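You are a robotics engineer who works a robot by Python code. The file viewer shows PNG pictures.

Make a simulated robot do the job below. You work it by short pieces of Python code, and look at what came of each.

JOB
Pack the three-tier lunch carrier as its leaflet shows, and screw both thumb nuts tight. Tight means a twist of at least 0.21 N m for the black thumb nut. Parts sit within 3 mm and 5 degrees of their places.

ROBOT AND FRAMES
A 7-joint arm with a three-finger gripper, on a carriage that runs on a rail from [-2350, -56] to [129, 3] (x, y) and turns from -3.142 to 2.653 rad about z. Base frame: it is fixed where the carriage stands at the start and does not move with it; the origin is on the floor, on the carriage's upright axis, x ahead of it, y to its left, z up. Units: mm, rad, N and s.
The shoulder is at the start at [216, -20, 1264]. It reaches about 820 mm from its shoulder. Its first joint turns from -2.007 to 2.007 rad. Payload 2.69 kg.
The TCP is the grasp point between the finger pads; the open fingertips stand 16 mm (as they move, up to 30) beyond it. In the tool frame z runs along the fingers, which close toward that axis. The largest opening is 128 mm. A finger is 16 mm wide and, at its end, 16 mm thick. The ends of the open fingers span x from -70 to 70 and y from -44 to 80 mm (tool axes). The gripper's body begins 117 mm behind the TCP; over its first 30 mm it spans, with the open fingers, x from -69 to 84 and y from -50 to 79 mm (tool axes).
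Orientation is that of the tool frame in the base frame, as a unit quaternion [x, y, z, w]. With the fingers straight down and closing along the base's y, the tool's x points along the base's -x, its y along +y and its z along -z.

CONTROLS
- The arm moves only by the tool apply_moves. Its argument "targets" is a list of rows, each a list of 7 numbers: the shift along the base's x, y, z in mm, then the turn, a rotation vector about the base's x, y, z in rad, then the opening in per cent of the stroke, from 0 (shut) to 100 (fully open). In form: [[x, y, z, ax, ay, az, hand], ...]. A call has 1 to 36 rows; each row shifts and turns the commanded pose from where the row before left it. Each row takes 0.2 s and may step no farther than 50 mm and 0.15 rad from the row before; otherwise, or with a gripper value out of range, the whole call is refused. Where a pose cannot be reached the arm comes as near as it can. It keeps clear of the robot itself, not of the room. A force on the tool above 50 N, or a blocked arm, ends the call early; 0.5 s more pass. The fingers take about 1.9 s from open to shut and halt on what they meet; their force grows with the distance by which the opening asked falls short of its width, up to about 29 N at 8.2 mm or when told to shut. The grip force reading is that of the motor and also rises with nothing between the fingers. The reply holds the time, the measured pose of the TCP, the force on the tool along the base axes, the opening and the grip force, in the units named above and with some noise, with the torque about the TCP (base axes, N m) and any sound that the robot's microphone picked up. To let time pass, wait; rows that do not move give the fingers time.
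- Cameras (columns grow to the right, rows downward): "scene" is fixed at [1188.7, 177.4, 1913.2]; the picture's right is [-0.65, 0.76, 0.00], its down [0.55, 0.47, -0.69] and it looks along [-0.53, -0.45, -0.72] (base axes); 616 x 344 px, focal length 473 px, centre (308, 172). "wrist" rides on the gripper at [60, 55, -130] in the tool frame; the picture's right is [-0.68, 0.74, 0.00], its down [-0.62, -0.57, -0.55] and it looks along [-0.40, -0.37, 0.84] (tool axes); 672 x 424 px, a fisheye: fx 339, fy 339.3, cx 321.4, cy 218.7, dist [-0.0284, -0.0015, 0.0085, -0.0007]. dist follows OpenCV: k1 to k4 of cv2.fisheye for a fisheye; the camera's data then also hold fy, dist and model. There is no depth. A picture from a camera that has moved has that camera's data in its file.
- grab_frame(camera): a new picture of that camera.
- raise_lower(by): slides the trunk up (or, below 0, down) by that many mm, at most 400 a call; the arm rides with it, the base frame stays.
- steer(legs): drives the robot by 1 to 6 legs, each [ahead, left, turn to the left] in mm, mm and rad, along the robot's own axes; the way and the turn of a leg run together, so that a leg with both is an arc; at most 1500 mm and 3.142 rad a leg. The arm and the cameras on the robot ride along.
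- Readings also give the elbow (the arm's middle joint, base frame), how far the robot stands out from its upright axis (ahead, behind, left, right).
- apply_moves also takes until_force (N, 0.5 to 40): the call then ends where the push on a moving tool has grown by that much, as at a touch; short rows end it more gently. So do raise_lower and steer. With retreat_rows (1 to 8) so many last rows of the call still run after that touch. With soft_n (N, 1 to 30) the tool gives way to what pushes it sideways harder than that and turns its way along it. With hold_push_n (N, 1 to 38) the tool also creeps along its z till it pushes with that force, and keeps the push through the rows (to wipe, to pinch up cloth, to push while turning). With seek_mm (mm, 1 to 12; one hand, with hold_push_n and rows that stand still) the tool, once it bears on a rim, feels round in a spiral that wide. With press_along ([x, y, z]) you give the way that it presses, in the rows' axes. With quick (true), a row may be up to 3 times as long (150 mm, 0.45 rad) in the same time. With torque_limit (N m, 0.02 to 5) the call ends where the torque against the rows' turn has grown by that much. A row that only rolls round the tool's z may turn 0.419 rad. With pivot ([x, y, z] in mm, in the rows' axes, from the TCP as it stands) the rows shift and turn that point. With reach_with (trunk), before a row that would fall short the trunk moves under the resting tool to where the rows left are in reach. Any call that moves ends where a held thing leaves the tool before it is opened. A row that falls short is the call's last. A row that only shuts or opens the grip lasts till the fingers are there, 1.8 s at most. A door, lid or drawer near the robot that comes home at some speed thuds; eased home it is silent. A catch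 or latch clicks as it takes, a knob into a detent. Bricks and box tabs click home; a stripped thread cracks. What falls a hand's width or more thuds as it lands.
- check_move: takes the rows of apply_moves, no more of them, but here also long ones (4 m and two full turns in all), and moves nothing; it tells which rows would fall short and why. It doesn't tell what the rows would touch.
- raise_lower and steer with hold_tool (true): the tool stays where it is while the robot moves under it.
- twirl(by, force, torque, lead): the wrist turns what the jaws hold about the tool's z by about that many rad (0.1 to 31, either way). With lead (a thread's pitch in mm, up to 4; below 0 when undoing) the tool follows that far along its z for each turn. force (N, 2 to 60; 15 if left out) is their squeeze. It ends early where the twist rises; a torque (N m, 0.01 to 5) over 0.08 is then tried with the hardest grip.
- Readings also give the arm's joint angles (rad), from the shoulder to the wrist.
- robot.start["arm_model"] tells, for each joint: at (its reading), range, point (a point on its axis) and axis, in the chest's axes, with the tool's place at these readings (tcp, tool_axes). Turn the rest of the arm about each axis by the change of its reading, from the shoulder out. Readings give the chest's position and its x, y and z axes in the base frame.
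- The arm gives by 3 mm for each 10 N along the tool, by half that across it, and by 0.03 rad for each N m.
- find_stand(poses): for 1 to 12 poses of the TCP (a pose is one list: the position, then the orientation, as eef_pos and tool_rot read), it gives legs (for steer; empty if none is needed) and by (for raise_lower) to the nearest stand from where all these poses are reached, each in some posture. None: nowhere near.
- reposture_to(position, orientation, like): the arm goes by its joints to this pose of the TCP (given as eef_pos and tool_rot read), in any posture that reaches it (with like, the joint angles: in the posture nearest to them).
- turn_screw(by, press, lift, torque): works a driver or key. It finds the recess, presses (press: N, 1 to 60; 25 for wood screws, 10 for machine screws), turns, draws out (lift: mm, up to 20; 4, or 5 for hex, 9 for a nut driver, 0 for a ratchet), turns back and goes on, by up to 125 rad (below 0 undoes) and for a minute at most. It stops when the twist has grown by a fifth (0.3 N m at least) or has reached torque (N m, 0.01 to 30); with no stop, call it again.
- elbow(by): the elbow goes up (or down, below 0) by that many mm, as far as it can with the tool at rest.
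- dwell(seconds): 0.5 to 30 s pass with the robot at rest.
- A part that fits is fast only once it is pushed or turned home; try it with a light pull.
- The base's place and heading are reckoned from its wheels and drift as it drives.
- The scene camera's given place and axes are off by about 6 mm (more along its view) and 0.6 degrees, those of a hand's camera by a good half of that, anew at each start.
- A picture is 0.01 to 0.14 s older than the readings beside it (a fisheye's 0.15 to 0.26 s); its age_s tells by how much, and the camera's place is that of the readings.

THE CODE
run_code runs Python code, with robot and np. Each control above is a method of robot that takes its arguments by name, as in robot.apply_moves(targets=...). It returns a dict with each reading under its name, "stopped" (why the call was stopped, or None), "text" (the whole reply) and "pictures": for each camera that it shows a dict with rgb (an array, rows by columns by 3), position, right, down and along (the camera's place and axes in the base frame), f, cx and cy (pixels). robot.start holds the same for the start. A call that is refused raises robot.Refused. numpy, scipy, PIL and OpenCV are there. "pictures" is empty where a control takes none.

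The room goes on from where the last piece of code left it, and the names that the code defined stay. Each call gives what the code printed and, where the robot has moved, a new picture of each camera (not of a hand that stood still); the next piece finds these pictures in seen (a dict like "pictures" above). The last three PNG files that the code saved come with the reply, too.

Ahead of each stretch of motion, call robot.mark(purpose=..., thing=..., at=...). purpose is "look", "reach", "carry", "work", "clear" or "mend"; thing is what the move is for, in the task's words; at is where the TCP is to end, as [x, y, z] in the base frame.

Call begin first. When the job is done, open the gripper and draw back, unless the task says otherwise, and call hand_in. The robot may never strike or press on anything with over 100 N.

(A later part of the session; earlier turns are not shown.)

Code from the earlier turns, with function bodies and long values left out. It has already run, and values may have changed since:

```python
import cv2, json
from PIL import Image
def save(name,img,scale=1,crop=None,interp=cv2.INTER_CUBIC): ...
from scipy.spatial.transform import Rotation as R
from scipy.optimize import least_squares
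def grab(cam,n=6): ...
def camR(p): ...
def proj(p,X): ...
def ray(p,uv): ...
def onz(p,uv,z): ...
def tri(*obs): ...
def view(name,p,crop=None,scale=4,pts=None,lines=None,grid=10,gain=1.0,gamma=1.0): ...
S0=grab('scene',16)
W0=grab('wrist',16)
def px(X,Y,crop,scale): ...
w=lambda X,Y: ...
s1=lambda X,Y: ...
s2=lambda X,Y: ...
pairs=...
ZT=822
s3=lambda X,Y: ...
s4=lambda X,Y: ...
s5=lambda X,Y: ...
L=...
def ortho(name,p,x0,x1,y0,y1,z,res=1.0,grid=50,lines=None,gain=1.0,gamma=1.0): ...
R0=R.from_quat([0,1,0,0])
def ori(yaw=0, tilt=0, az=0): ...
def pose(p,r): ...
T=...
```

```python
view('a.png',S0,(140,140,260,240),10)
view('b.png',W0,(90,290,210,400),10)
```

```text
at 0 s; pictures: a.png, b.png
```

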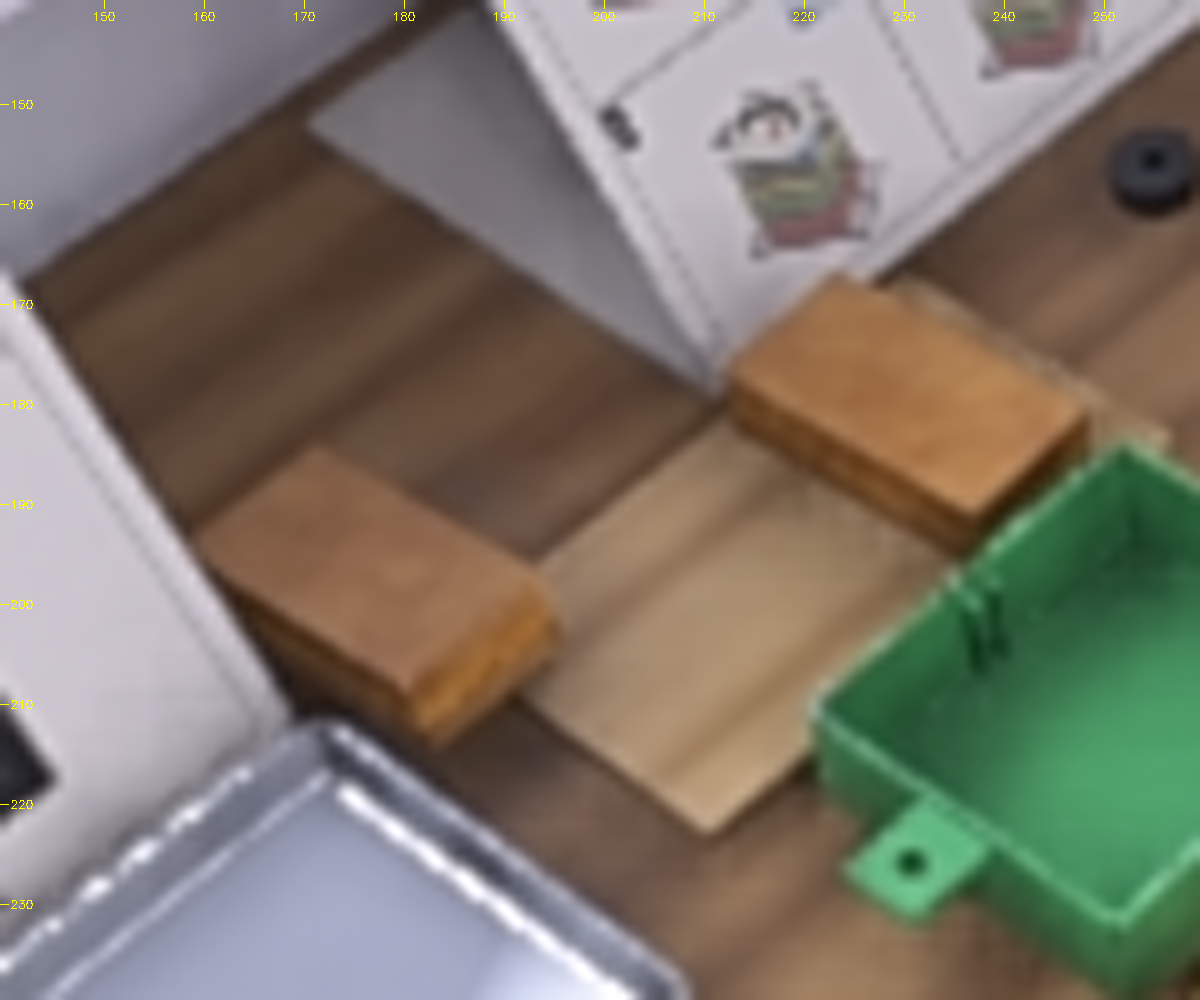

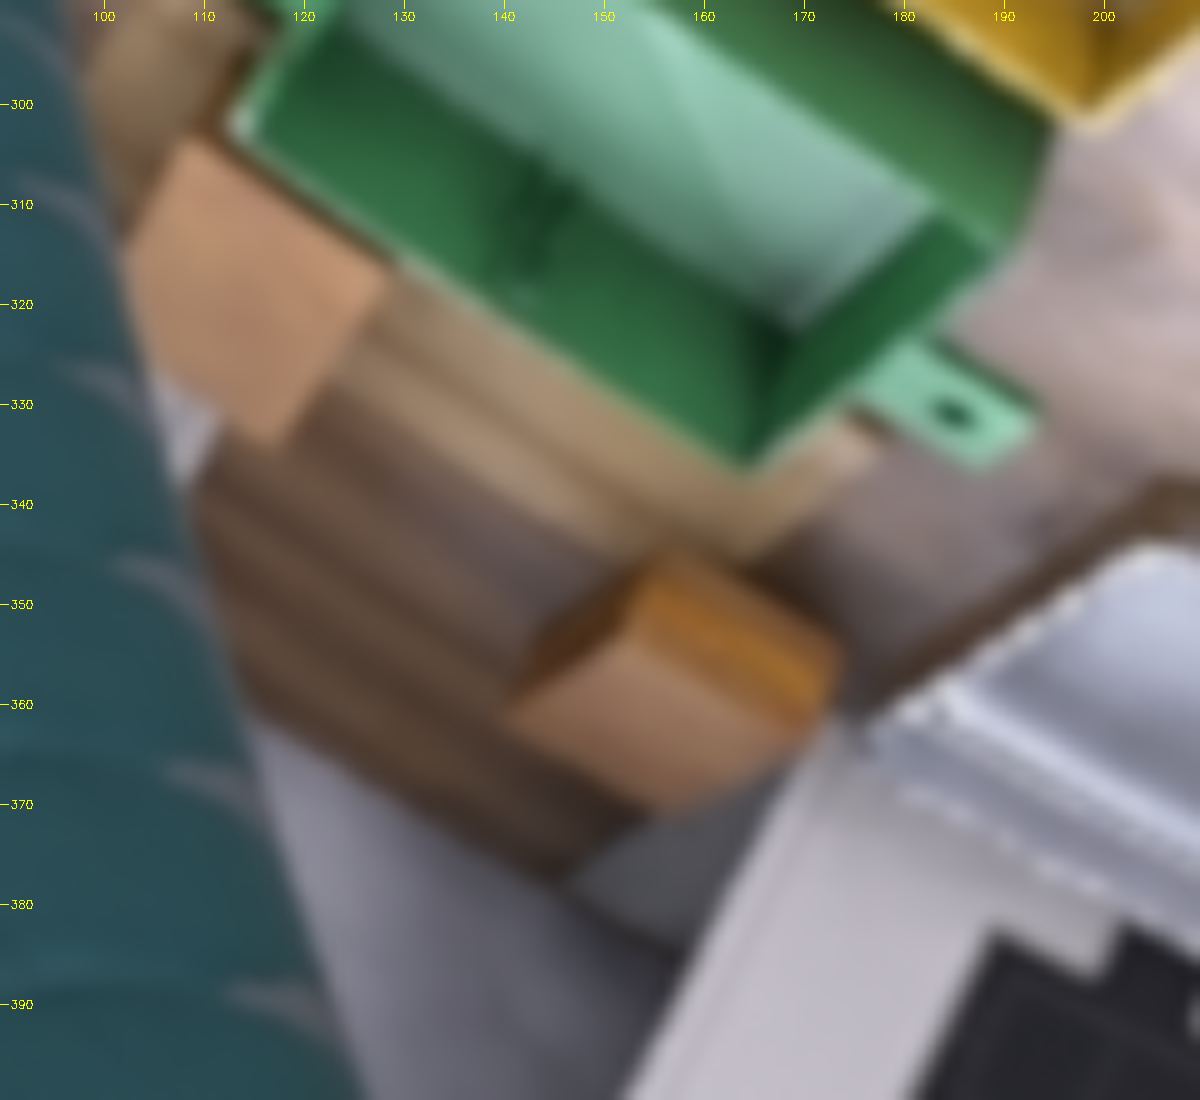

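```python
a=lambda X,Y:px(X,Y,(140,140),10); b=lambda X,Y:px(X,Y,(90,290),10)
pairs2={'s2 top near-left':(b(630,640),a(535,570)),'s2 top near-right':(b(805,745),a(405,695)),'s2 top far-left':(b(495,715),a(315,445)),'s2 top far-right':(b(672,812),a(185,548)),
's2 bot near-left':(b(660,545),a(562,630)),'s2 bot near-right':(b(845,650),a(432,748)),
's1 top near-left':(b(190,135),a(1090,408)),'s1 top near-right':(b(390,275),a(968,515)),'s1 top far-right':(b(280,452),a(722,372)),
'board near-right':(b(885,440),a(708,835)),'G far-right':(b(745,478),a(808,712)),'G far-left':(b(225,125),a(1125,440))}
for k,(u,v) in pairs2.items(): print(k,*tri((W0,u),(S0,v)))
```

```text
s2 top near-left [ 726.57  -654.787  875.533] [3.68, 3.68]
s2 top near-right [ 777.626 -650.619  874.72 ] [0.28, 0.28]
s2 top far-left [ 728.796 -758.054  860.65 ] [1.5, 1.5]
s2 top far-right [ 781.013 -751.625  862.404] [2.44, 2.44]
s2 bot near-left [ 724.592 -652.015  849.103] [3.63, 3.63]
s2 bot near-right [ 776.862 -647.043  849.057] [2.74, 2.74]
s1 top near-left [ 574.002 -582.998  869.773] [3.57, 3.57]
s1 top near-right [ 626.862 -579.932  870.14 ] [2.81, 2.81]
s1 top far-right [ 635.802 -677.919  871.255] [2.65, 2.65]
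board near-right [ 742.71  -569.013  840.109] [3.0, 3.0]
G far-right [ 711.082 -554.583  878.165] [2.49, 2.49]
G far-left [ 578.412 -563.1    874.092] [3.07, 3.07]
at 0 s; pictures: none, as the robot has not moved
```

```python
LOG=[];V={}
def st(r,show=True):
    global last
    last=r; LOG.append({k:v for k,v in r.items() if k!='pictures'})
    if show: print('stopped:',r['stopped'],'| pos',r['eef_pos'],'rot',r['tool_rot'],'F',r['contact_force'],'M',r['moment'],'w',r['gripper_width'],'ff',r['finger_force'],'q',r['joint angles'],{k:r[k] for k in r if 'sound' in k})
    return r
def snap(name,n=8):
    p=grab('wrist',n); p['tcp']=np.array(last['eef_pos']); p['rot']=R.from_quat(last['tool_rot']); p['w']=last['gripper_width']; p['q']=last['joint angles']; V[name]=p; return p
last=robot.start; W0.update(tcp=np.array(last['eef_pos']),rot=R.from_quat(last['tool_rot']),w=128); V['0']=W0
robot.mark(purpose='reach',thing='red tier',at=[78,-325,880])
r=st(robot.steer(legs=[[126.6,3.0,0.0],[0,0,-0.9]])); print(r['text'])
p=snap('1'); view('a.png',p,None,2,grid=50)
```

```text
stopped: None | pos [517.0, -441.8, 1131.6] rot [0.418, 0.908, 0.0, -0.001] F [0.4, 1.1, 0.1] M [0.01, -0.01, 0.01] w 128.0 ff 0.1 q [0.126, -0.194, 0.497, 1.703, -0.298, 1.103, -0.232] {}
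time_s: 3.6
eef_pos: [517.0, -441.8, 1131.6]
tool_rot: [0.418, 0.908, 0.0, -0.001]
contact_force: [0.4, 1.1, 0.1]
moment: [0.01, -0.01, 0.01]
gripper_width: 128.0
finger_force: 0.1
joint angles: [0.126, -0.194, 0.497, 1.703, -0.298, 1.103, -0.232]
elbow: [368.6, -293.6, 1518.3]
trunk travel left (down, up): [-901.0, 89.0]
robot x, y, heading: [126.7, 5.0, -0.86]
stands out: [672.0, 1796.0, 242.0, 2157.0]
chest position: [127.5, 2.6, 1283.6]
chest axes: [[0.6513, -0.7589, 0.0], [0.7589, 0.6513, -0.0003], [0.0002, 0.0002, 1.0]]
at 4 s; pictures: scene, wrist, a.png
```

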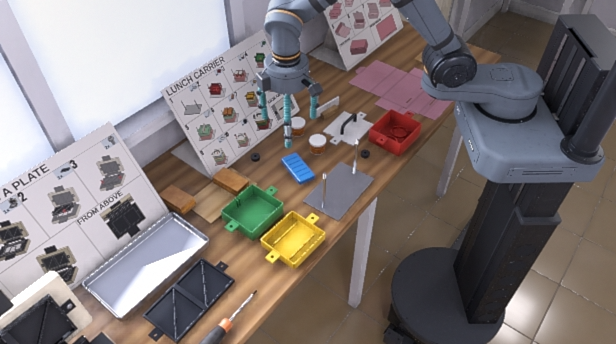

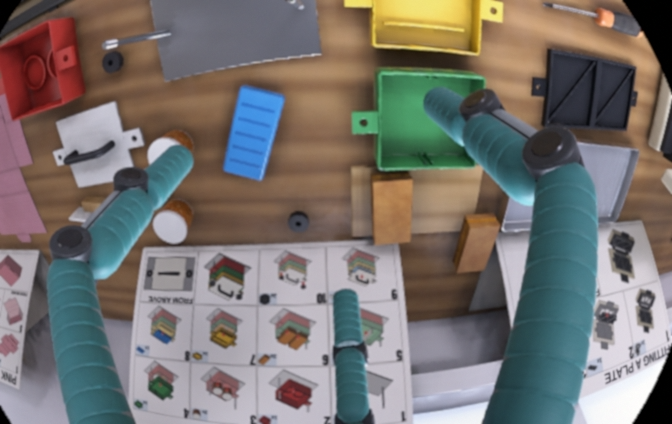

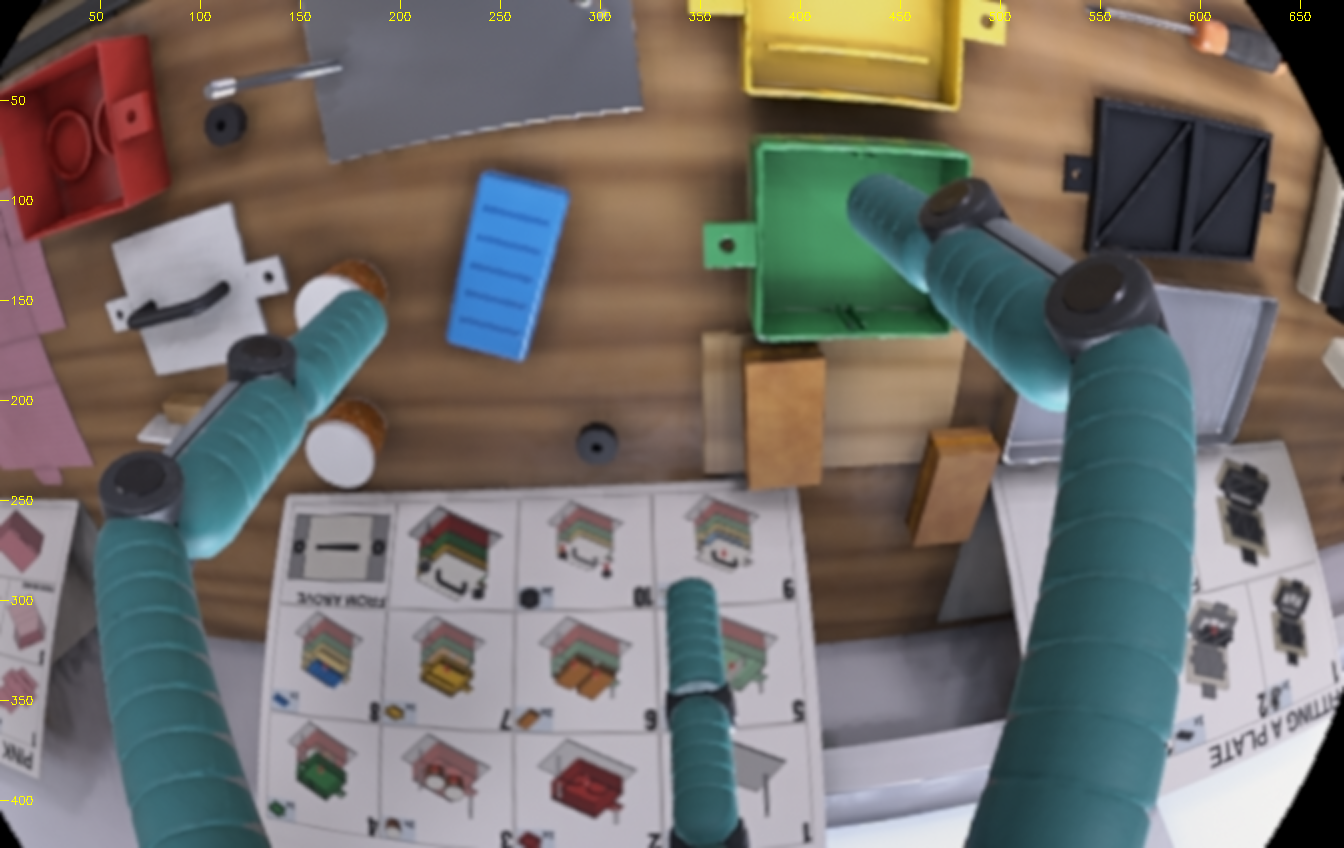

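```python
p=snap('1',24)
im=p['rgb'][240:424,125:420][::-1,::-1]
bl=cv2.GaussianBlur(im,(0,0),1.2); save('a.png',im+1.2*(im-bl),5)
S1=grab('scene',12)
AM=robot.start['arm_model']; QA=np.array(AM['at']); QR=np.array(AM['range']); PT=np.array(AM['point']); AX=np.array(AM['axis']); AX/=np.linalg.norm(AX,axis=1)[:,None]
def fk(q,chest=None,axes=None,allp=False):
    chest=np.array(last['chest position'] if chest is None else chest); A=np.array(last['chest axes'] if axes is None else axes).T
    Rm=np.eye(3);t=np.zeros(3);P=[]
    for i in range(7):
        P.append(Rm@PT[i]+t)
        Ri=R.from_rotvec(AX[i]*(q[i]-QA[i])).as_matrix(); t=t+Rm@(PT[i]-Ri@PT[i]); Rm=Rm@Ri
    pos=chest+A@(Rm@np.array(AM['tcp'])+t); rot=R.from_matrix(A@Rm@np.array(AM['tool_axes']).T)
    return (pos,rot,[chest+A@x for x in P]) if allp else (pos,rot)
pp,rr=fk(last['joint angles']); print(pp,rr.as_quat())
for k in V:
    p=V[k]; print(k,p['rot'].inv().apply(p['position']-p['tcp']), (p['rot'].inv().as_matrix()@camR(p).T).T)
```

```text
[ 517.402 -442.599 1130.538] [ 0.417  0.909  0.    -0.   ]
0 [  59.008   54.082 -127.5  ] [[-0.675  0.737  0.001]
 [-0.617 -0.564 -0.548]
 [-0.404 -0.371  0.836]]
1 [  58.636   53.304 -128.938] [[-0.675  0.738 -0.002]
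 [-0.616 -0.565 -0.549]
 [-0.406 -0.369  0.836]]
at 4 s; pictures: a.png
```

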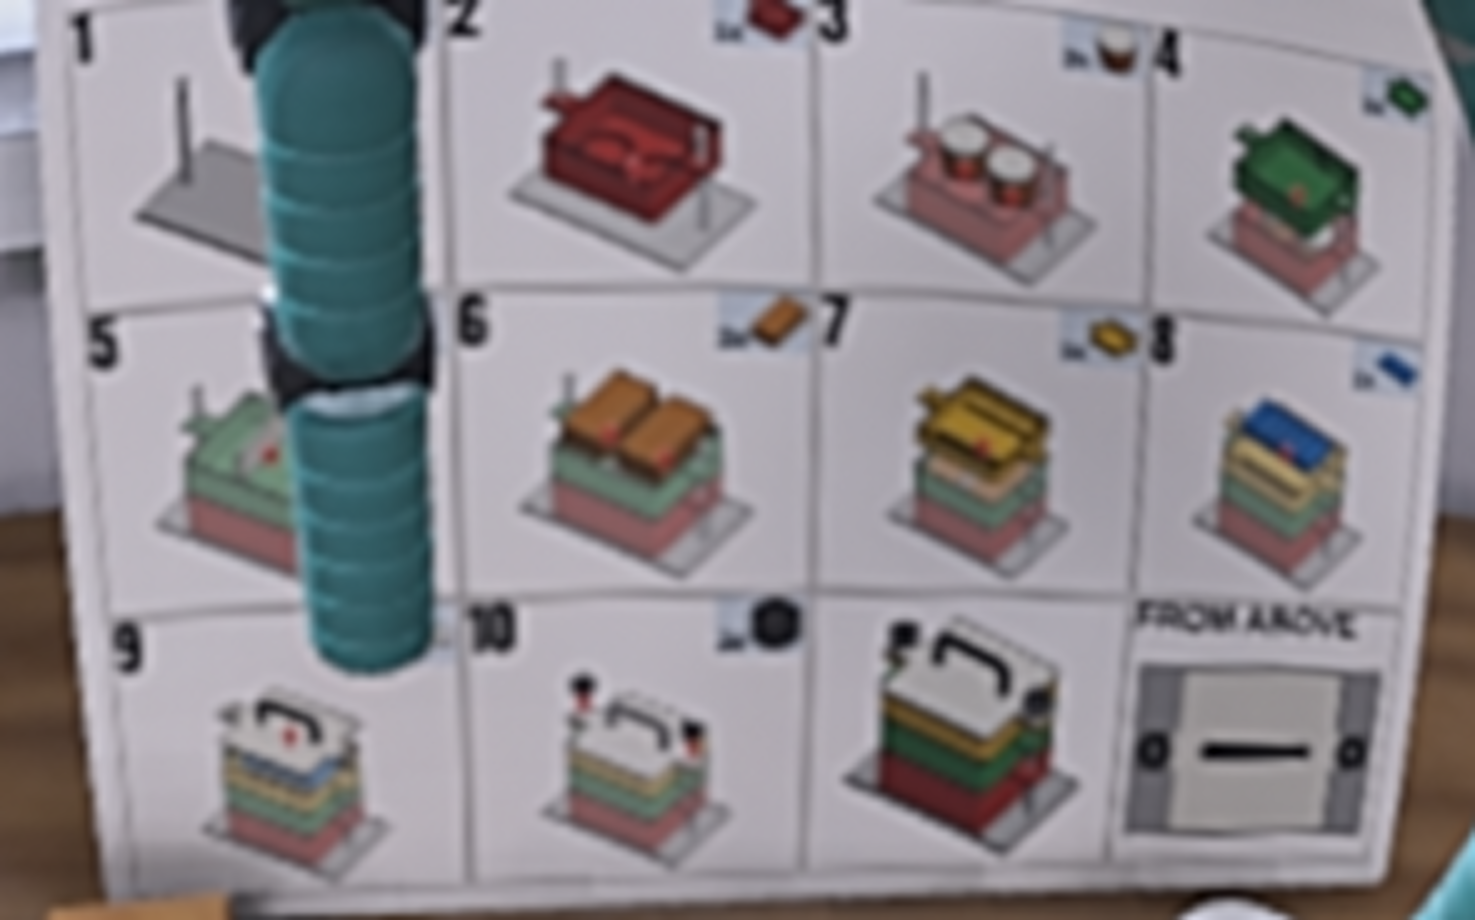

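```python
fs=[robot.grab_frame(camera='wrist')['pictures']['wrist'] for i in range(5)]
print([f['position'] for f in fs])
CMD={'p':np.array(last['eef_pos'],float),'r':R.from_quat(last['tool_rot']),'h':100.0}
def sync(): CMD['p']=np.array(last['eef_pos'],float); CMD['r']=R.from_quat(last['tool_rot'])
def plan(wps,v=36,w=0.12,blend=30,hspan=(0,1),minrows=1,ease=True):
    # wps: list of (pos,rot or None,hand or None); smooth path through them
    P=[CMD['p']];Q=[CMD['r']];H=[CMD['h']]
    for x in wps:
        P.append(np.array(x[0],float)); Q.append(x[1] if len(x)>1 and x[1] is not None else Q[-1]); H.append(x[2] if len(x)>2 and x[2] is not None else H[-1])
    d=[max(np.linalg.norm(P[i+1]-P[i])/v,(Q[i+1]*Q[i].inv()).magnitude()/w,1e-6) for i in range(len(P)-1)]
    S=np.r_[0,np.cumsum(d)]; tot=S[-1]
    def lin(s):
        i=min(max(np.searchsorted(S,s)-1,0),len(d)-1); f=(s-S[i])/d[i]
        return P[i]+f*(P[i+1]-P[i]),R.from_rotvec((Q[i+1]*Q[i].inv()).as_rotvec()*f)*Q[i],H[i]+f*(H[i+1]-H[i])
    def at(s):
        p,q,h=lin(s)
        for i in range(1,len(P)-1):
            b=min(blend/v,d[i-1]/2,d[i]/2)
            if b>0 and abs(s-S[i])<b:
                t=(s-S[i]+b)/(2*b); p=(1-t)**2*lin(S[i]-b)[0]+2*t*(1-t)*P[i]+t*t*lin(S[i]+b)[0]
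        return p,q,h
    n=max(minrows,int(np.ceil(tot)))
    while True:
        wt=np.ones(n)
        if ease and n>=3: wt[0]=wt[-1]=0.4
        if ease and n>=6: wt[1]=wt[-2]=0.8
        if tot/wt.sum()<=1.0001: break
        n+=1
    ss=np.cumsum(wt)/wt.sum()*tot; rows=[];pp,qq=P[0],Q[0]
    for s in ss:
        p,q,h=at(min(s,tot)); rows.append([float(a) for a in np.r_[p-pp,(q*qq.inv()).as_rotvec(),np.clip(h,0,100)]]); pp,qq=p,q
    return rows,(P[-1],Q[-1],H[-1])
def go(wps,v=36,w=0.12,blend=30,still=0,minrows=1,check=True,ease=True,**kw):
    rows,(p,q,h)=plan(wps,v,w,blend,minrows=minrows,ease=ease); rows+=[[0,0,0,0,0,0,float(h)]]*still
    assert len(rows)<=36,len(rows)
    if check:
        c=robot.check_move(targets=rows); global lastcheck; lastcheck=c
        if check=='only': print(len(rows),c['text']); return c
        if not okcheck(c): print('CHECK:',c['text']); raise RuntimeError('short')
    r=st(robot.apply_moves(targets=rows,**kw)); CMD.update(p=p,r=q,h=h)
    if r['stopped']: sync()
    return r
c=go([([370,-340,1125],ori(-30))],check='only'); print(c)
c=go([([370,-340,1125],ori(-30)),([78,-325,1130],ori(0))],check='only')
c=go([([370,-940,1125],ori(-30))],check='only'); print(c)
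```

```text
[array([ 519.6, -362.7, 1260.6]), array([ 519.6, -362.7, 1260.6]), array([ 519.6, -362.7, 1260.6]), array([ 519.6, -362.7, 1260.6]), array([ 519.6, -362.7, 1260.6])]
7 every row is in reach
{'stopped': None, 'text': 'every row is in reach', 'every row is in reach': '', 'pictures': {}}
15 every row is in reach
17 would fall short: row 8, 9, 10, 11, 12, 13, 14, 15, 16, 17 (row 8: the arm is stretched; short by 33.0 mm and 0.017 rad; no clear posture reaches the last pose from here; with reach_with the robot looks for a place from which the rows are in reach)
{'stopped': None, 'text': 'would fall short: row 8, 9, 10, 11, 12, 13, 14, 15, 16, 17 (row 8: the arm is stretched; short by 33.0 mm and 0.017 rad; no clear posture reaches the last pose from here; with reach_with the robot looks for a place from which the rows are in reach)', 'would fall short': 'row 8, 9, 10, 11, 12, 13, 14, 15, 16, 17 (row 8: the arm is stretched; short by 33.0 mm and 0.017 rad; no clear posture reaches the last pose from here; with reach_with the robot looks for a place from which the rows are in reach)', 'pictures': {}}
at 4 s; pictures: scene, wrist
```

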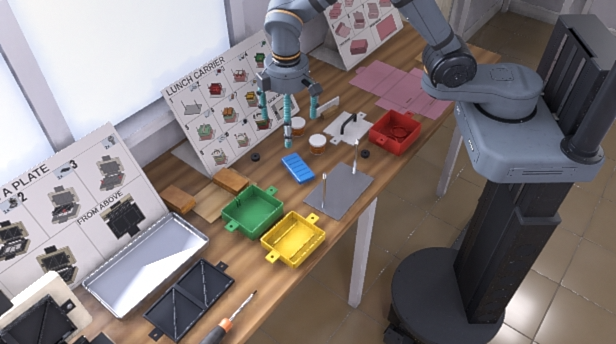

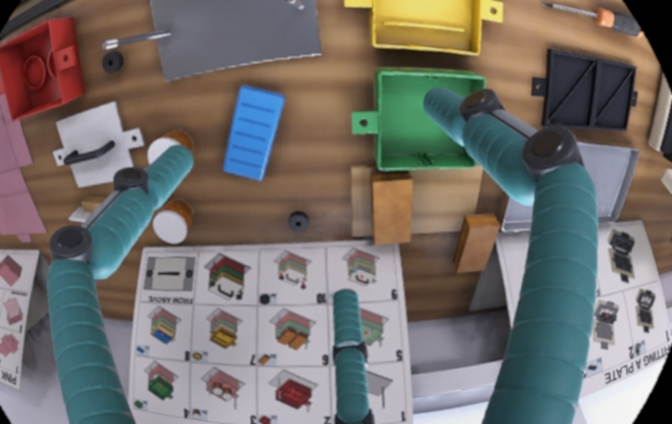

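```python
def okcheck(c): return c['text'].startswith('every row is in reach')
robot.mark(purpose='reach',thing='red tier',at=[78,-325,880])
go([([365,-345,1110],ori(-32))],still=2)
p=snap('2',12); view('a.png',p,None,2,grid=50); print(last['text'])
```

```text
stopped: None | pos [364.0, -344.3, 1109.3] rot [0.275, 0.961, -0.001, 0.002] F [0.2, 0.6, 0.4] M [-0.01, 0.01, 0.04] w 128.0 ff 0.1 q [0.3, -0.304, 0.063, 2.522, -0.162, 0.641, -0.468] {}
time_s: 5.5
eef_pos: [364.0, -344.3, 1109.3]
tool_rot: [0.275, 0.961, -0.001, 0.002]
contact_force: [0.2, 0.6, 0.4]
mean force: [-0.37, 0.56, -0.16]
moment: [-0.01, 0.01, 0.04]
gripper_width: 128.0
finger_force: 0.1
joint angles: [0.3, -0.304, 0.063, 2.522, -0.162, 0.641, -0.468]
elbow: [264.1, -226.0, 1570.0]
joints allow a turn about the tool's z of: [4.014, -2.793]
trunk travel left (down, up): [-901.0, 89.0]
robot x, y, heading: [126.7, 5.0, -0.86]
stands out: [505.0, 1795.0, 242.0, 2158.0]
chest position: [127.3, 2.3, 1283.6]
chest axes: [[0.6509, -0.7591, -0.0001], [0.7591, 0.6509, 0.0], [0.0001, -0.0001, 1.0]]
at 6 s; pictures: scene, wrist, a.png
```

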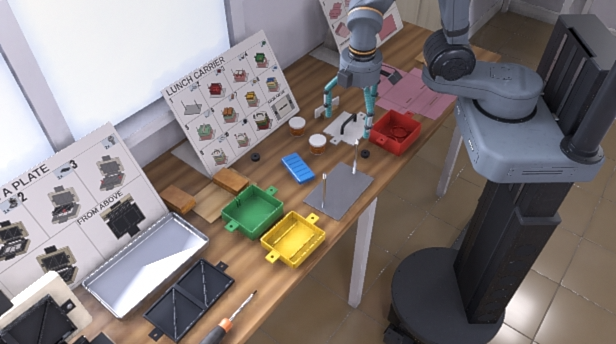

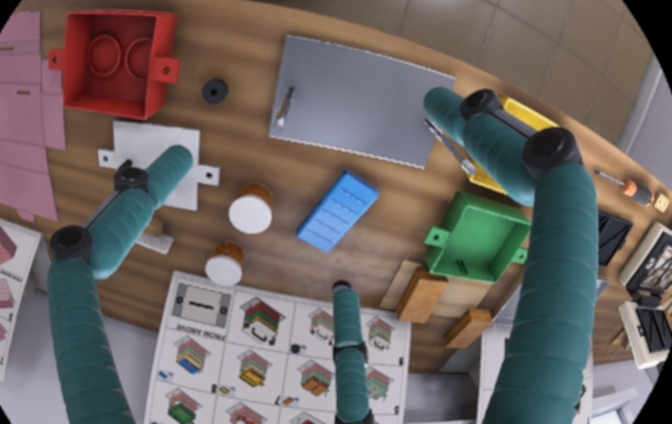

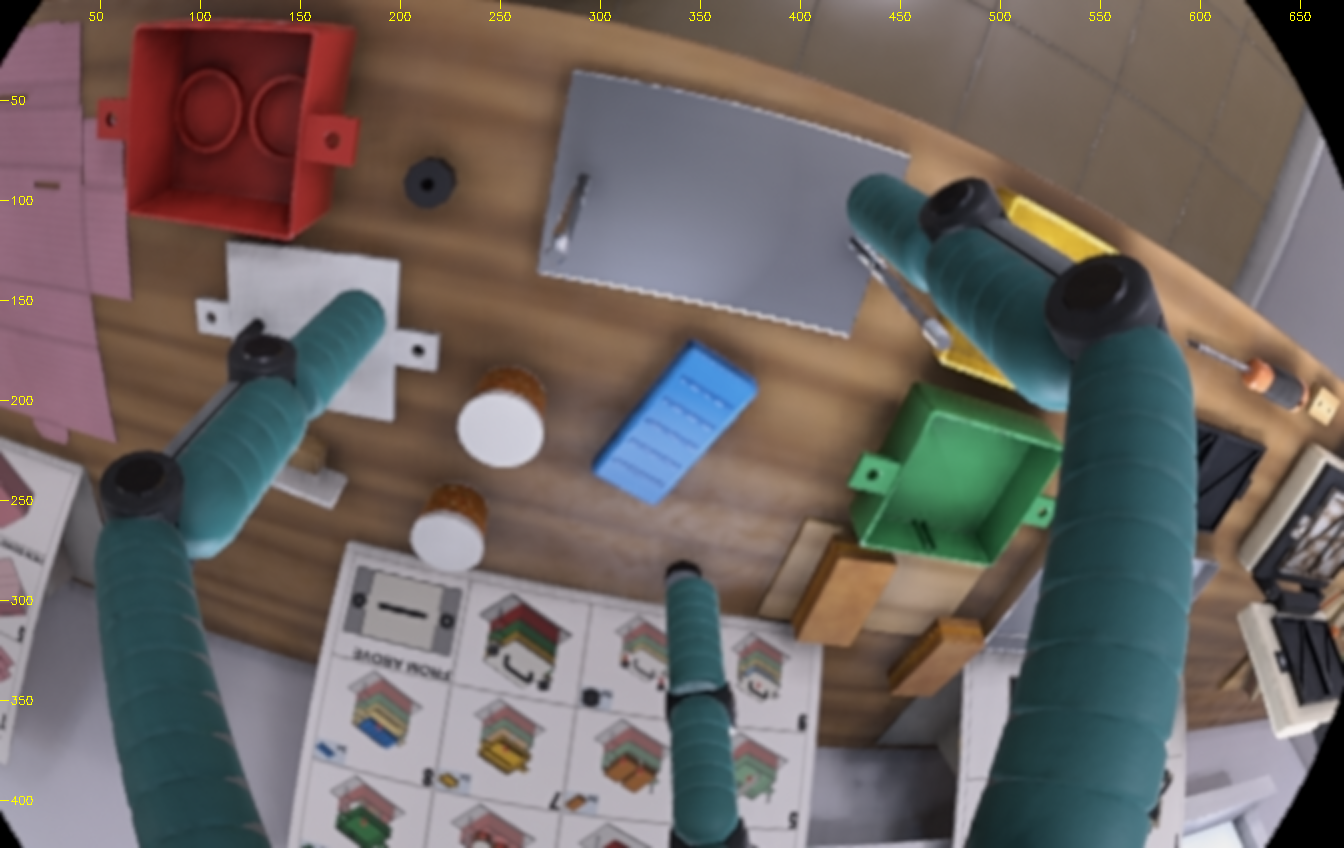

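```python
h2=lambda X,Y:px(X,Y,(0,0),2)
def blob(p,uv,rad=4,ch=None,dark=True):
    g=p['rgb'].mean(2) if ch is None else p['rgb'][...,ch]
    u,v=uv; k=6
    for it in range(4):
        o=np.arange(-rad,rad+1e-6,1/k); X,Y=np.meshgrid(o,o); m=np.hypot(X,Y)<=rad
        a=cv2.remap(g.astype(np.float32),(X+u).astype(np.float32),(Y+v).astype(np.float32),cv2.INTER_CUBIC)
        if not dark: a=-a
        ring=np.median(a[m&(np.hypot(X,Y)>rad*.85)]); lo=a[m].min(); wgt=np.clip((lo+.6*(ring-lo)-a),0,.25*(ring-lo))*m
        u+=(wgt*X).sum()/wgt.sum(); v+=(wgt*Y).sum()/wgt.sum()
    return (u,v)
OBS={}
def ob(name,view_,uv): OBS.setdefault(name,{})[view_]=tuple(uv)
for n,v_,xy,rad,ch in [('Rh2','1',(132,117),5,0),('Rh2','2',(333,140),6,0),('Rh1','2',(111,119),5,0),('Lh2','1',(268,276),5,None),('Lh2','2',(418,351),6,None),('Lh1','1',(121,314),3.5,None),('Lh1','2',(211,317),5,None),('Gh1','1',(727,245),7,1),('Gh1','2',(872,475),6,1),('Gh2','2',(1043,512),4,1),('n1','1',(222,125),4,None),('n1','2',(427,185),5,None),('n2','1',(596,447),4.5,None)]:
    ob(n,v_,blob(V[v_],h2(*xy),rad,ch))
for n,v_,xy in [('P2','1',(331,162)),('P2','2',(538,274)),('P3','1',(644,110)),('P3','2',(849,338)),('P1','2',(573,69)),('P4','2',(910,154)),('Lc1','1',(232,202)),('Lc1','2',(401,260)),('Lc2','1',(110,243)),('Lc2','2',(226,241)),('pot2','1',(340,454)),('pot2','2',(447,540)),('rod1t','1',(205,92)),('rod1t','2',(558,262)),('Rc1','1',(25,241)),('Rc1','2',(127,212)),('Rc2','1',(127,209)),('Rc2','2',(290,240)),('Rc3','1',(100,38)),('Rc3','2',(314,24))]:
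    ob(n,v_,h2(*xy))
for n,o in OBS.items():
    if len(o)>1: print(n,*tri(*[(V[k],uv) for k,uv in o.items()]))
for k in V:
    p=V[k]; print(k,p['rot'].inv().apply(p['position']-p['tcp']))
```

```text
Rh2 [ 193.267 -344.861  897.325] [0.22, 0.22]
Lh2 [ 248.585 -486.534  848.681] [0.04, 0.04]
Lh1 [  81.51  -496.669  847.978] [0.04, 0.04]
Gh1 [ 564.01  -478.621  883.924] [0.47, 0.47]
n1 [ 242.504 -370.018  862.304] [0.15, 0.15]
P2 [ 318.177 -413.164  853.234] [0.6, 0.6]
P3 [ 518.733 -401.119  852.867] [0.21, 0.21]
Lc1 [ 228.263 -427.508  844.48 ] [0.17, 0.17]
Lc2 [  96.808 -434.659  849.634] [0.02, 0.02]
pot2 [ 291.157 -614.849  885.096] [0.46, 0.46]
rod1t [ 333.361 -350.58  1001.054] [0.13, 0.13]
Rc1 [  42.891 -404.848  897.054] [0.22, 0.22]
Rc2 [ 173.514 -405.745  898.949] [0.1, 0.1]
Rc3 [ 167.638 -282.111  890.364] [0.03, 0.03]
0 [  59.008   54.082 -127.5  ]
1 [  58.636   53.304 -128.938]
2 [  59.751   55.264 -130.31 ]
at 6 s; pictures: none, as the robot has not moved
```

```python
for i in range(4):
    r=robot.dwell(seconds=0.5); f=robot.grab_frame(camera='wrist')['pictures']['wrist']
    print(r['eef_pos'],r['tool_rot'],r['joint angles'],r['chest position'],f['position'],f['along'],fk(r['joint angles'])[0])
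print(V['2']['position'],V['2']['along'])
```

```text
[364.1, -344.4, 1109.4] [0.275, 0.961, -0.001, 0.001] [0.3, -0.302, 0.065, 2.52, -0.164, 0.642, -0.466] [127.2, 2.4, 1283.6] [ 342.5 -265.6 1239.5] [ 0.147 -0.53  -0.835] [ 364.208 -344.468 1108.501]
[364.1, -344.3, 1109.4] [0.275, 0.961, -0.001, 0.001] [0.3, -0.302, 0.065, 2.52, -0.164, 0.642, -0.466] [127.2, 2.4, 1283.6] [ 342.5 -265.6 1239.5] [ 0.147 -0.53  -0.835] [ 364.208 -344.468 1108.501]
[364.1, -344.3, 1109.4] [0.275, 0.961, -0.001, 0.001] [0.3, -0.302, 0.065, 2.52, -0.164, 0.642, -0.466] [127.2, 2.4, 1283.6] [ 342.4 -265.6 1239.5] [ 0.147 -0.53  -0.835] [ 364.208 -344.468 1108.501]
[364.1, -344.3, 1109.4] [0.275, 0.961, -0.001, 0.001] [0.3, -0.302, 0.065, 2.52, -0.164, 0.642, -0.466] [127.2, 2.4, 1283.6] [ 342.4 -265.6 1239.5] [ 0.147 -0.53  -0.835] [ 364.208 -344.468 1108.501]
[ 342.1 -265.4 1239.3] [ 0.149 -0.531 -0.834]
at 8 s; pictures: scene, wrist
```

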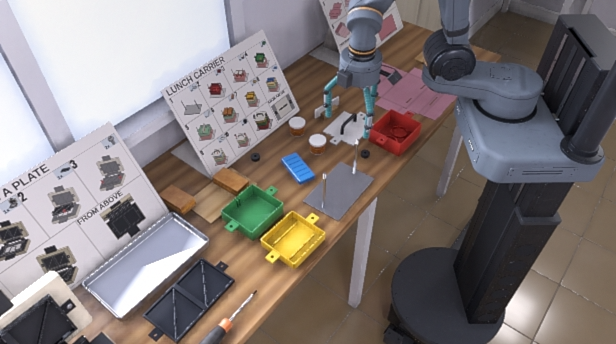

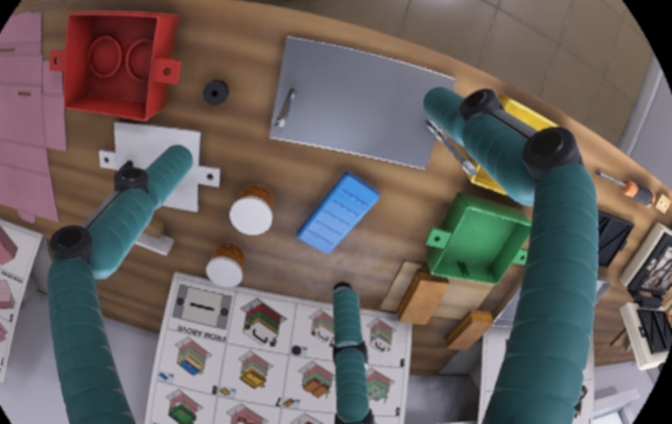

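```python
st(r,False); p=snap('2b',12)
Ms=[p['rot'].inv()*R.from_matrix(camR(p).T) for p in V.values()]
print([ (m*Ms[0].inv()).as_rotvec() for m in Ms])
MR=R.concatenate(Ms).mean(); MT=np.array([59.2,54.2,-129.])
def toolcam(p,mt=None,mr=None):
    q=dict(p); m=(MR if mr is None else mr).as_matrix(); q.update(position=np.array(MT if mt is None else mt),right=m[:,0],down=m[:,1],along=m[:,2]); return q
def circ(c,r,n=40): 
    t=np.linspace(0,2*np.pi,n); return np.array(c)+np.c_[r*np.cos(t),r*np.sin(t),0*t]
FD=np.array([[0,1],[.8660,-.5],[-.8660,-.5]])
tc=toolcam(p); ls=[circ([*(72*d),z],8) for d in FD for z in (-10,0,10,16)]
view('a.png',tc,(120,130,220,230),9,lines=ls); view('b.png',tc,(410,70,510,170),9,lines=ls); view('c.png',tc,(300,270,400,370),9,lines=ls)
```

```text
[array([0., 0., 0.]), array([-0.002, -0.002, -0.001]), array([-0.001,  0.   ,  0.002]), array([-0.001, -0.   ,  0.003])]
at 8 s; pictures: a.png, b.png, c.png
```

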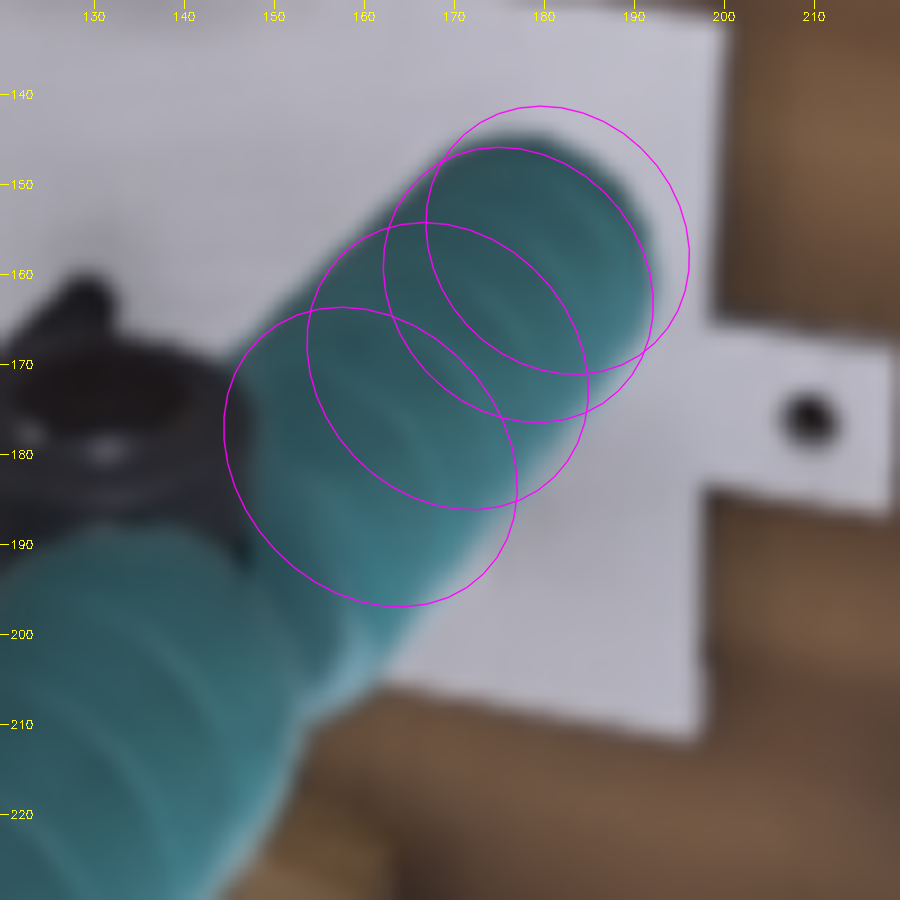

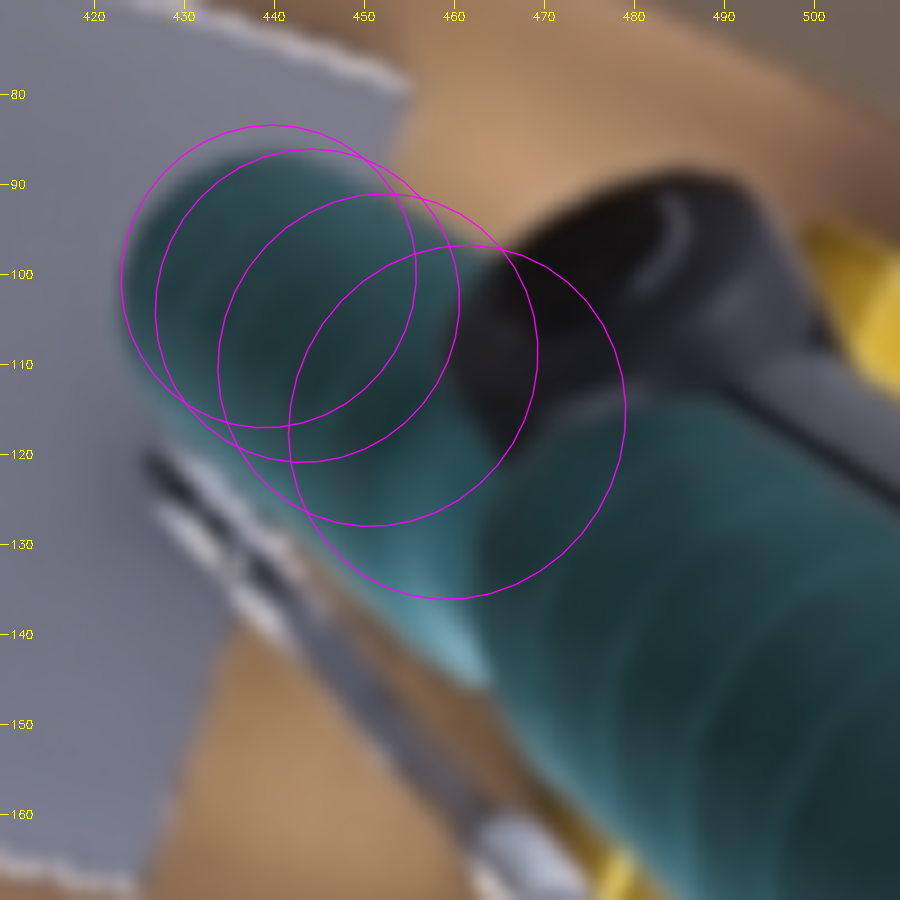

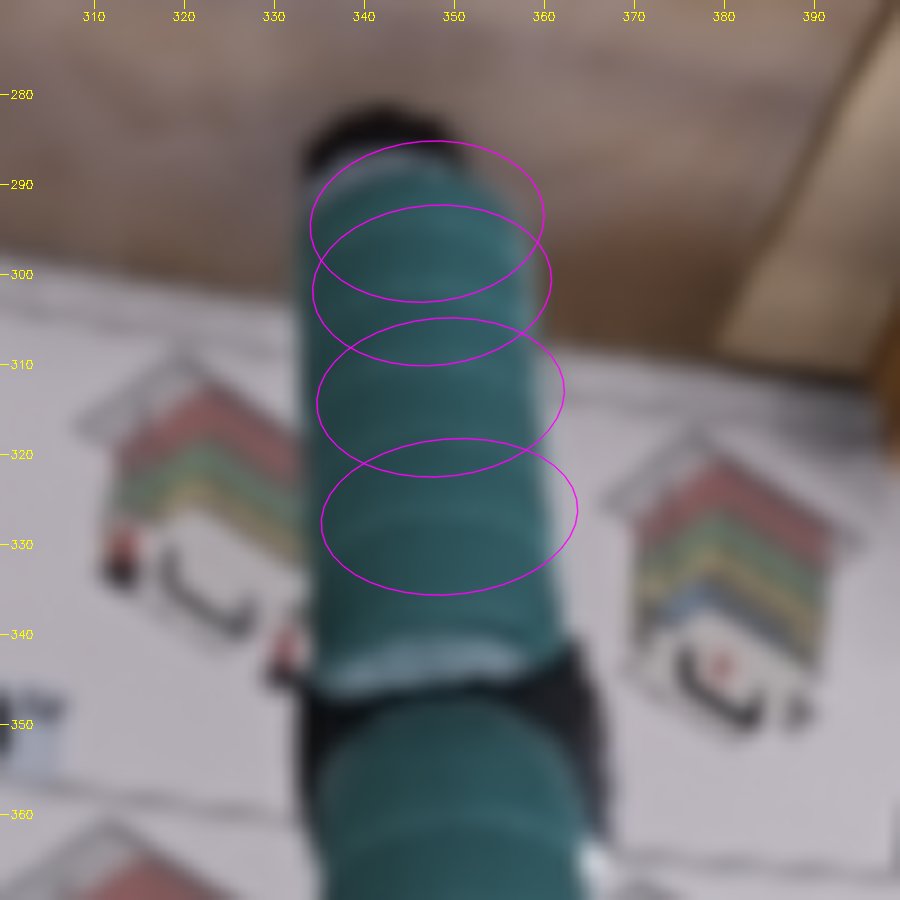

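```python
def samp(img,uv):
    uv=np.asarray(uv,np.float32); return cv2.remap(img.astype(np.float32),uv[...,0],uv[...,1],cv2.INTER_CUBIC,borderMode=cv2.BORDER_REPLICATE)
def edges(img,uv,n,rng=4,sign=0):
    # subpixel edge along normals n; img HxW or HxWx3; sign=+1: rises along n
    o=np.arange(-rng-.5,rng+.51,.125); a=samp(img,uv[:,None,:]+o[None,:,None]*n[:,None,:])
    g=a[:,8:]-a[:,:-8]; oo=o[4:-4]
    g=np.linalg.norm(g,axis=2) if g.ndim==3 else (np.abs(g) if sign==0 else g*sign)
    k=g.argmax(1); off=[]
    for i in range(len(k)):
        m=(np.abs(oo-oo[k[i]])<1.6); ww=np.clip(g[i]-.6*g[i,k[i]],0,None)*m; off.append((ww*oo).sum()/max(ww.sum(),1e-9))
    off=np.array(off); return uv+off[:,None]*n,g.max(1)*(np.abs(oo[k])<rng-.2)
def sil(c,campos,rad,zs,side):
    d=np.array(c[:2])-campos[:2]; L=np.linalg.norm(d); e=d/L; t=np.array([-e[1],e[0]])*side
    q=np.array(c[:2])+rad*(t*np.sqrt(1-(rad/L)**2)-e*rad/L); return np.array([[*q,z] for z in zs])
def normals(uv):
    t=np.gradient(uv,axis=0); t/=np.linalg.norm(t,axis=1)[:,None]; return np.c_[-t[:,1],t[:,0]]
FE=[]
for fi,side,zr in [(0,1,(0,9)),(0,-1,(0,9)),(1,1,(-8,9)),(1,-1,(-8,9)),(2,1,(-16,9)),(2,-1,(-16,9))]:
    zs=np.linspace(*zr,10); uv=proj(tc,sil(72*FD[fi],MT,8,zs,side)); n=normals(uv); es=[]
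    for k in ['0','1','2b']:
        im=V[k]['rgb']; e,g=edges(im,uv,n,5); es.append(e); print(fi,side,k,np.round(((e-uv)*n).sum(1),1),np.round(g.mean()))
    FE.append((fi,side,zs,np.median(es,axis=0),n))
def res(x):
    mt=MT+x[:3]; c=toolcam(p,mt,R.from_rotvec(x[3:6])*MR); out=[]
    for fi,side,zs,e,n in FE: out+=list(((proj(c,sil(72*FD[fi],mt,8+x[6],zs,side))-e)*n).sum(1)/0.6)
    return np.r_[out,x[:3]/2.5,x[3:6]/0.005,x[6]/.3]
sol=least_squares(res,np.zeros(7),loss='soft_l1'); print(sol.x,np.abs(sol.fun).mean(),np.sqrt(np.diag(np.linalg.inv(sol.jac.T@sol.jac))))
```

```text
0 1 0 [-2.5 -2.5 -2.5 -2.6 -2.6 -2.6 -2.6 -2.7 -2.7 -2.6] 57.0
0 1 1 [-0.  -0.2 -0.2 -0.1 -0.5 -0.7 -0.8 -1.  -0.6 -0.8] 17.0
0 1 2b [-4.7 -4.5 -3.1 -2.9 -4.8 -4.9 -4.9 -4.9 -4.9 -4.9] 10.0
0 -1 0 [-2.3 -2.3 -2.3 -2.3 -2.4 -2.3 -2.4 -2.5 -2.5 -2.5] 40.0
0 -1 1 [-1.5 -1.5 -1.5 -1.5 -1.6 -1.7 -1.7 -1.7 -1.7 -1.9] 18.0
0 -1 2b [-2.3 -2.2 -2.3 -2.3 -2.4 -2.3 -2.4 -2.3 -2.3 -2.5] 37.0
1 1 0 [-0.7 -0.8 -0.7 -1.1 -1.  -0.8 -0.9 -0.7 -0.3 -0.1] 15.0
1 1 1 [-0.4 -0.8 -0.6 -0.5 -0.5 -0.3 -0.3 -0.3 -0.1 -0. ] 73.0
1 1 2b [-0.8 -0.9 -0.6 -0.5 -0.6 -0.3 -0.3 -0.3 -0.   0. ] 69.0
1 -1 0 [-1.3 -1.4 -1.4 -0.9 -1.  -0.9 -0.8 -0.5 -0.5 -0.4] 31.0
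1 -1 1 [-1.4 -1.3 -1.2 -1.  -1.1 -1.  -0.9 -0.7 -0.6 -0.5] 62.0
1 -1 2b [-3.2 -2.5 -2.8 -2.9 -2.5 -2.3 -2.5 -2.1 -2.  -1.9] 32.0
2 1 0 [-4.   0.7 -3.2 -0.4 -0.9 -0.8 -1.6 -0.7  0.6 -0.4] 34.0
2 1 1 [-1.6 -1.4 -1.6 -1.5 -2.  -1.6 -2.  -1.8 -1.7 -1.7] 72.0
2 1 2b [-1.8 -1.8 -2.  -1.4 -1.9 -1.3 -1.9 -1.7 -1.7 -1.7] 49.0
2 -1 0 [-3.5 -3.3  3.5  2.6  2.7  2.2  2.4  2.8  2.6  2.4] 53.0
2 -1 1 [-4.1 -4.5 -4.2 -4.5 -1.6 -4.3 -1.8 -4.1 -3.3 -3.5] 27.0
2 -1 2b [-3.3 -3.5 -3.1 -3.5 -3.1 -3.3 -3.4 -3.6 -1.9 -1.6] 44.0
[-0.98   1.266  0.016 -0.     0.004  0.    -0.071] 0.45709010357775964 [0.824 0.67  2.499 0.005 0.006 0.003 0.043]
at 8 s; pictures: none, as the robot has not moved
```

```python
def mosaic(name,items,cols=2):
    ims=[]
    for it in items:
        kw=it[3] if len(it)>3 else {}
        view('_t.jpg.bmp',it[0],it[1],it[2],**kw); ims.append(np.array(Image.open('_t.jpg.bmp')))
    H=max(i.shape[0] for i in ims);W=max(i.shape[1] for i in ims); rows=-(-len(ims)//cols); out=np.zeros((H*rows,W*cols,3),np.uint8)
    for k,i in enumerate(ims): out[k//cols*H:k//cols*H+i.shape[0],k%cols*W:k%cols*W+i.shape[1]]=i
    Image.fromarray(out).save(name)
mosaic('a.png',[(V['1'],(95,10,175,80),9),(V['2b'],(250,75,330,145),9),(V['2b'],(415,112,495,182),9),(S1,(305,130,385,215),7)])
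view('b.png',V['2b'],(40,0,240,135),7,gamma=0.7)
```

```text
at 8 s; pictures: a.png, b.png
```

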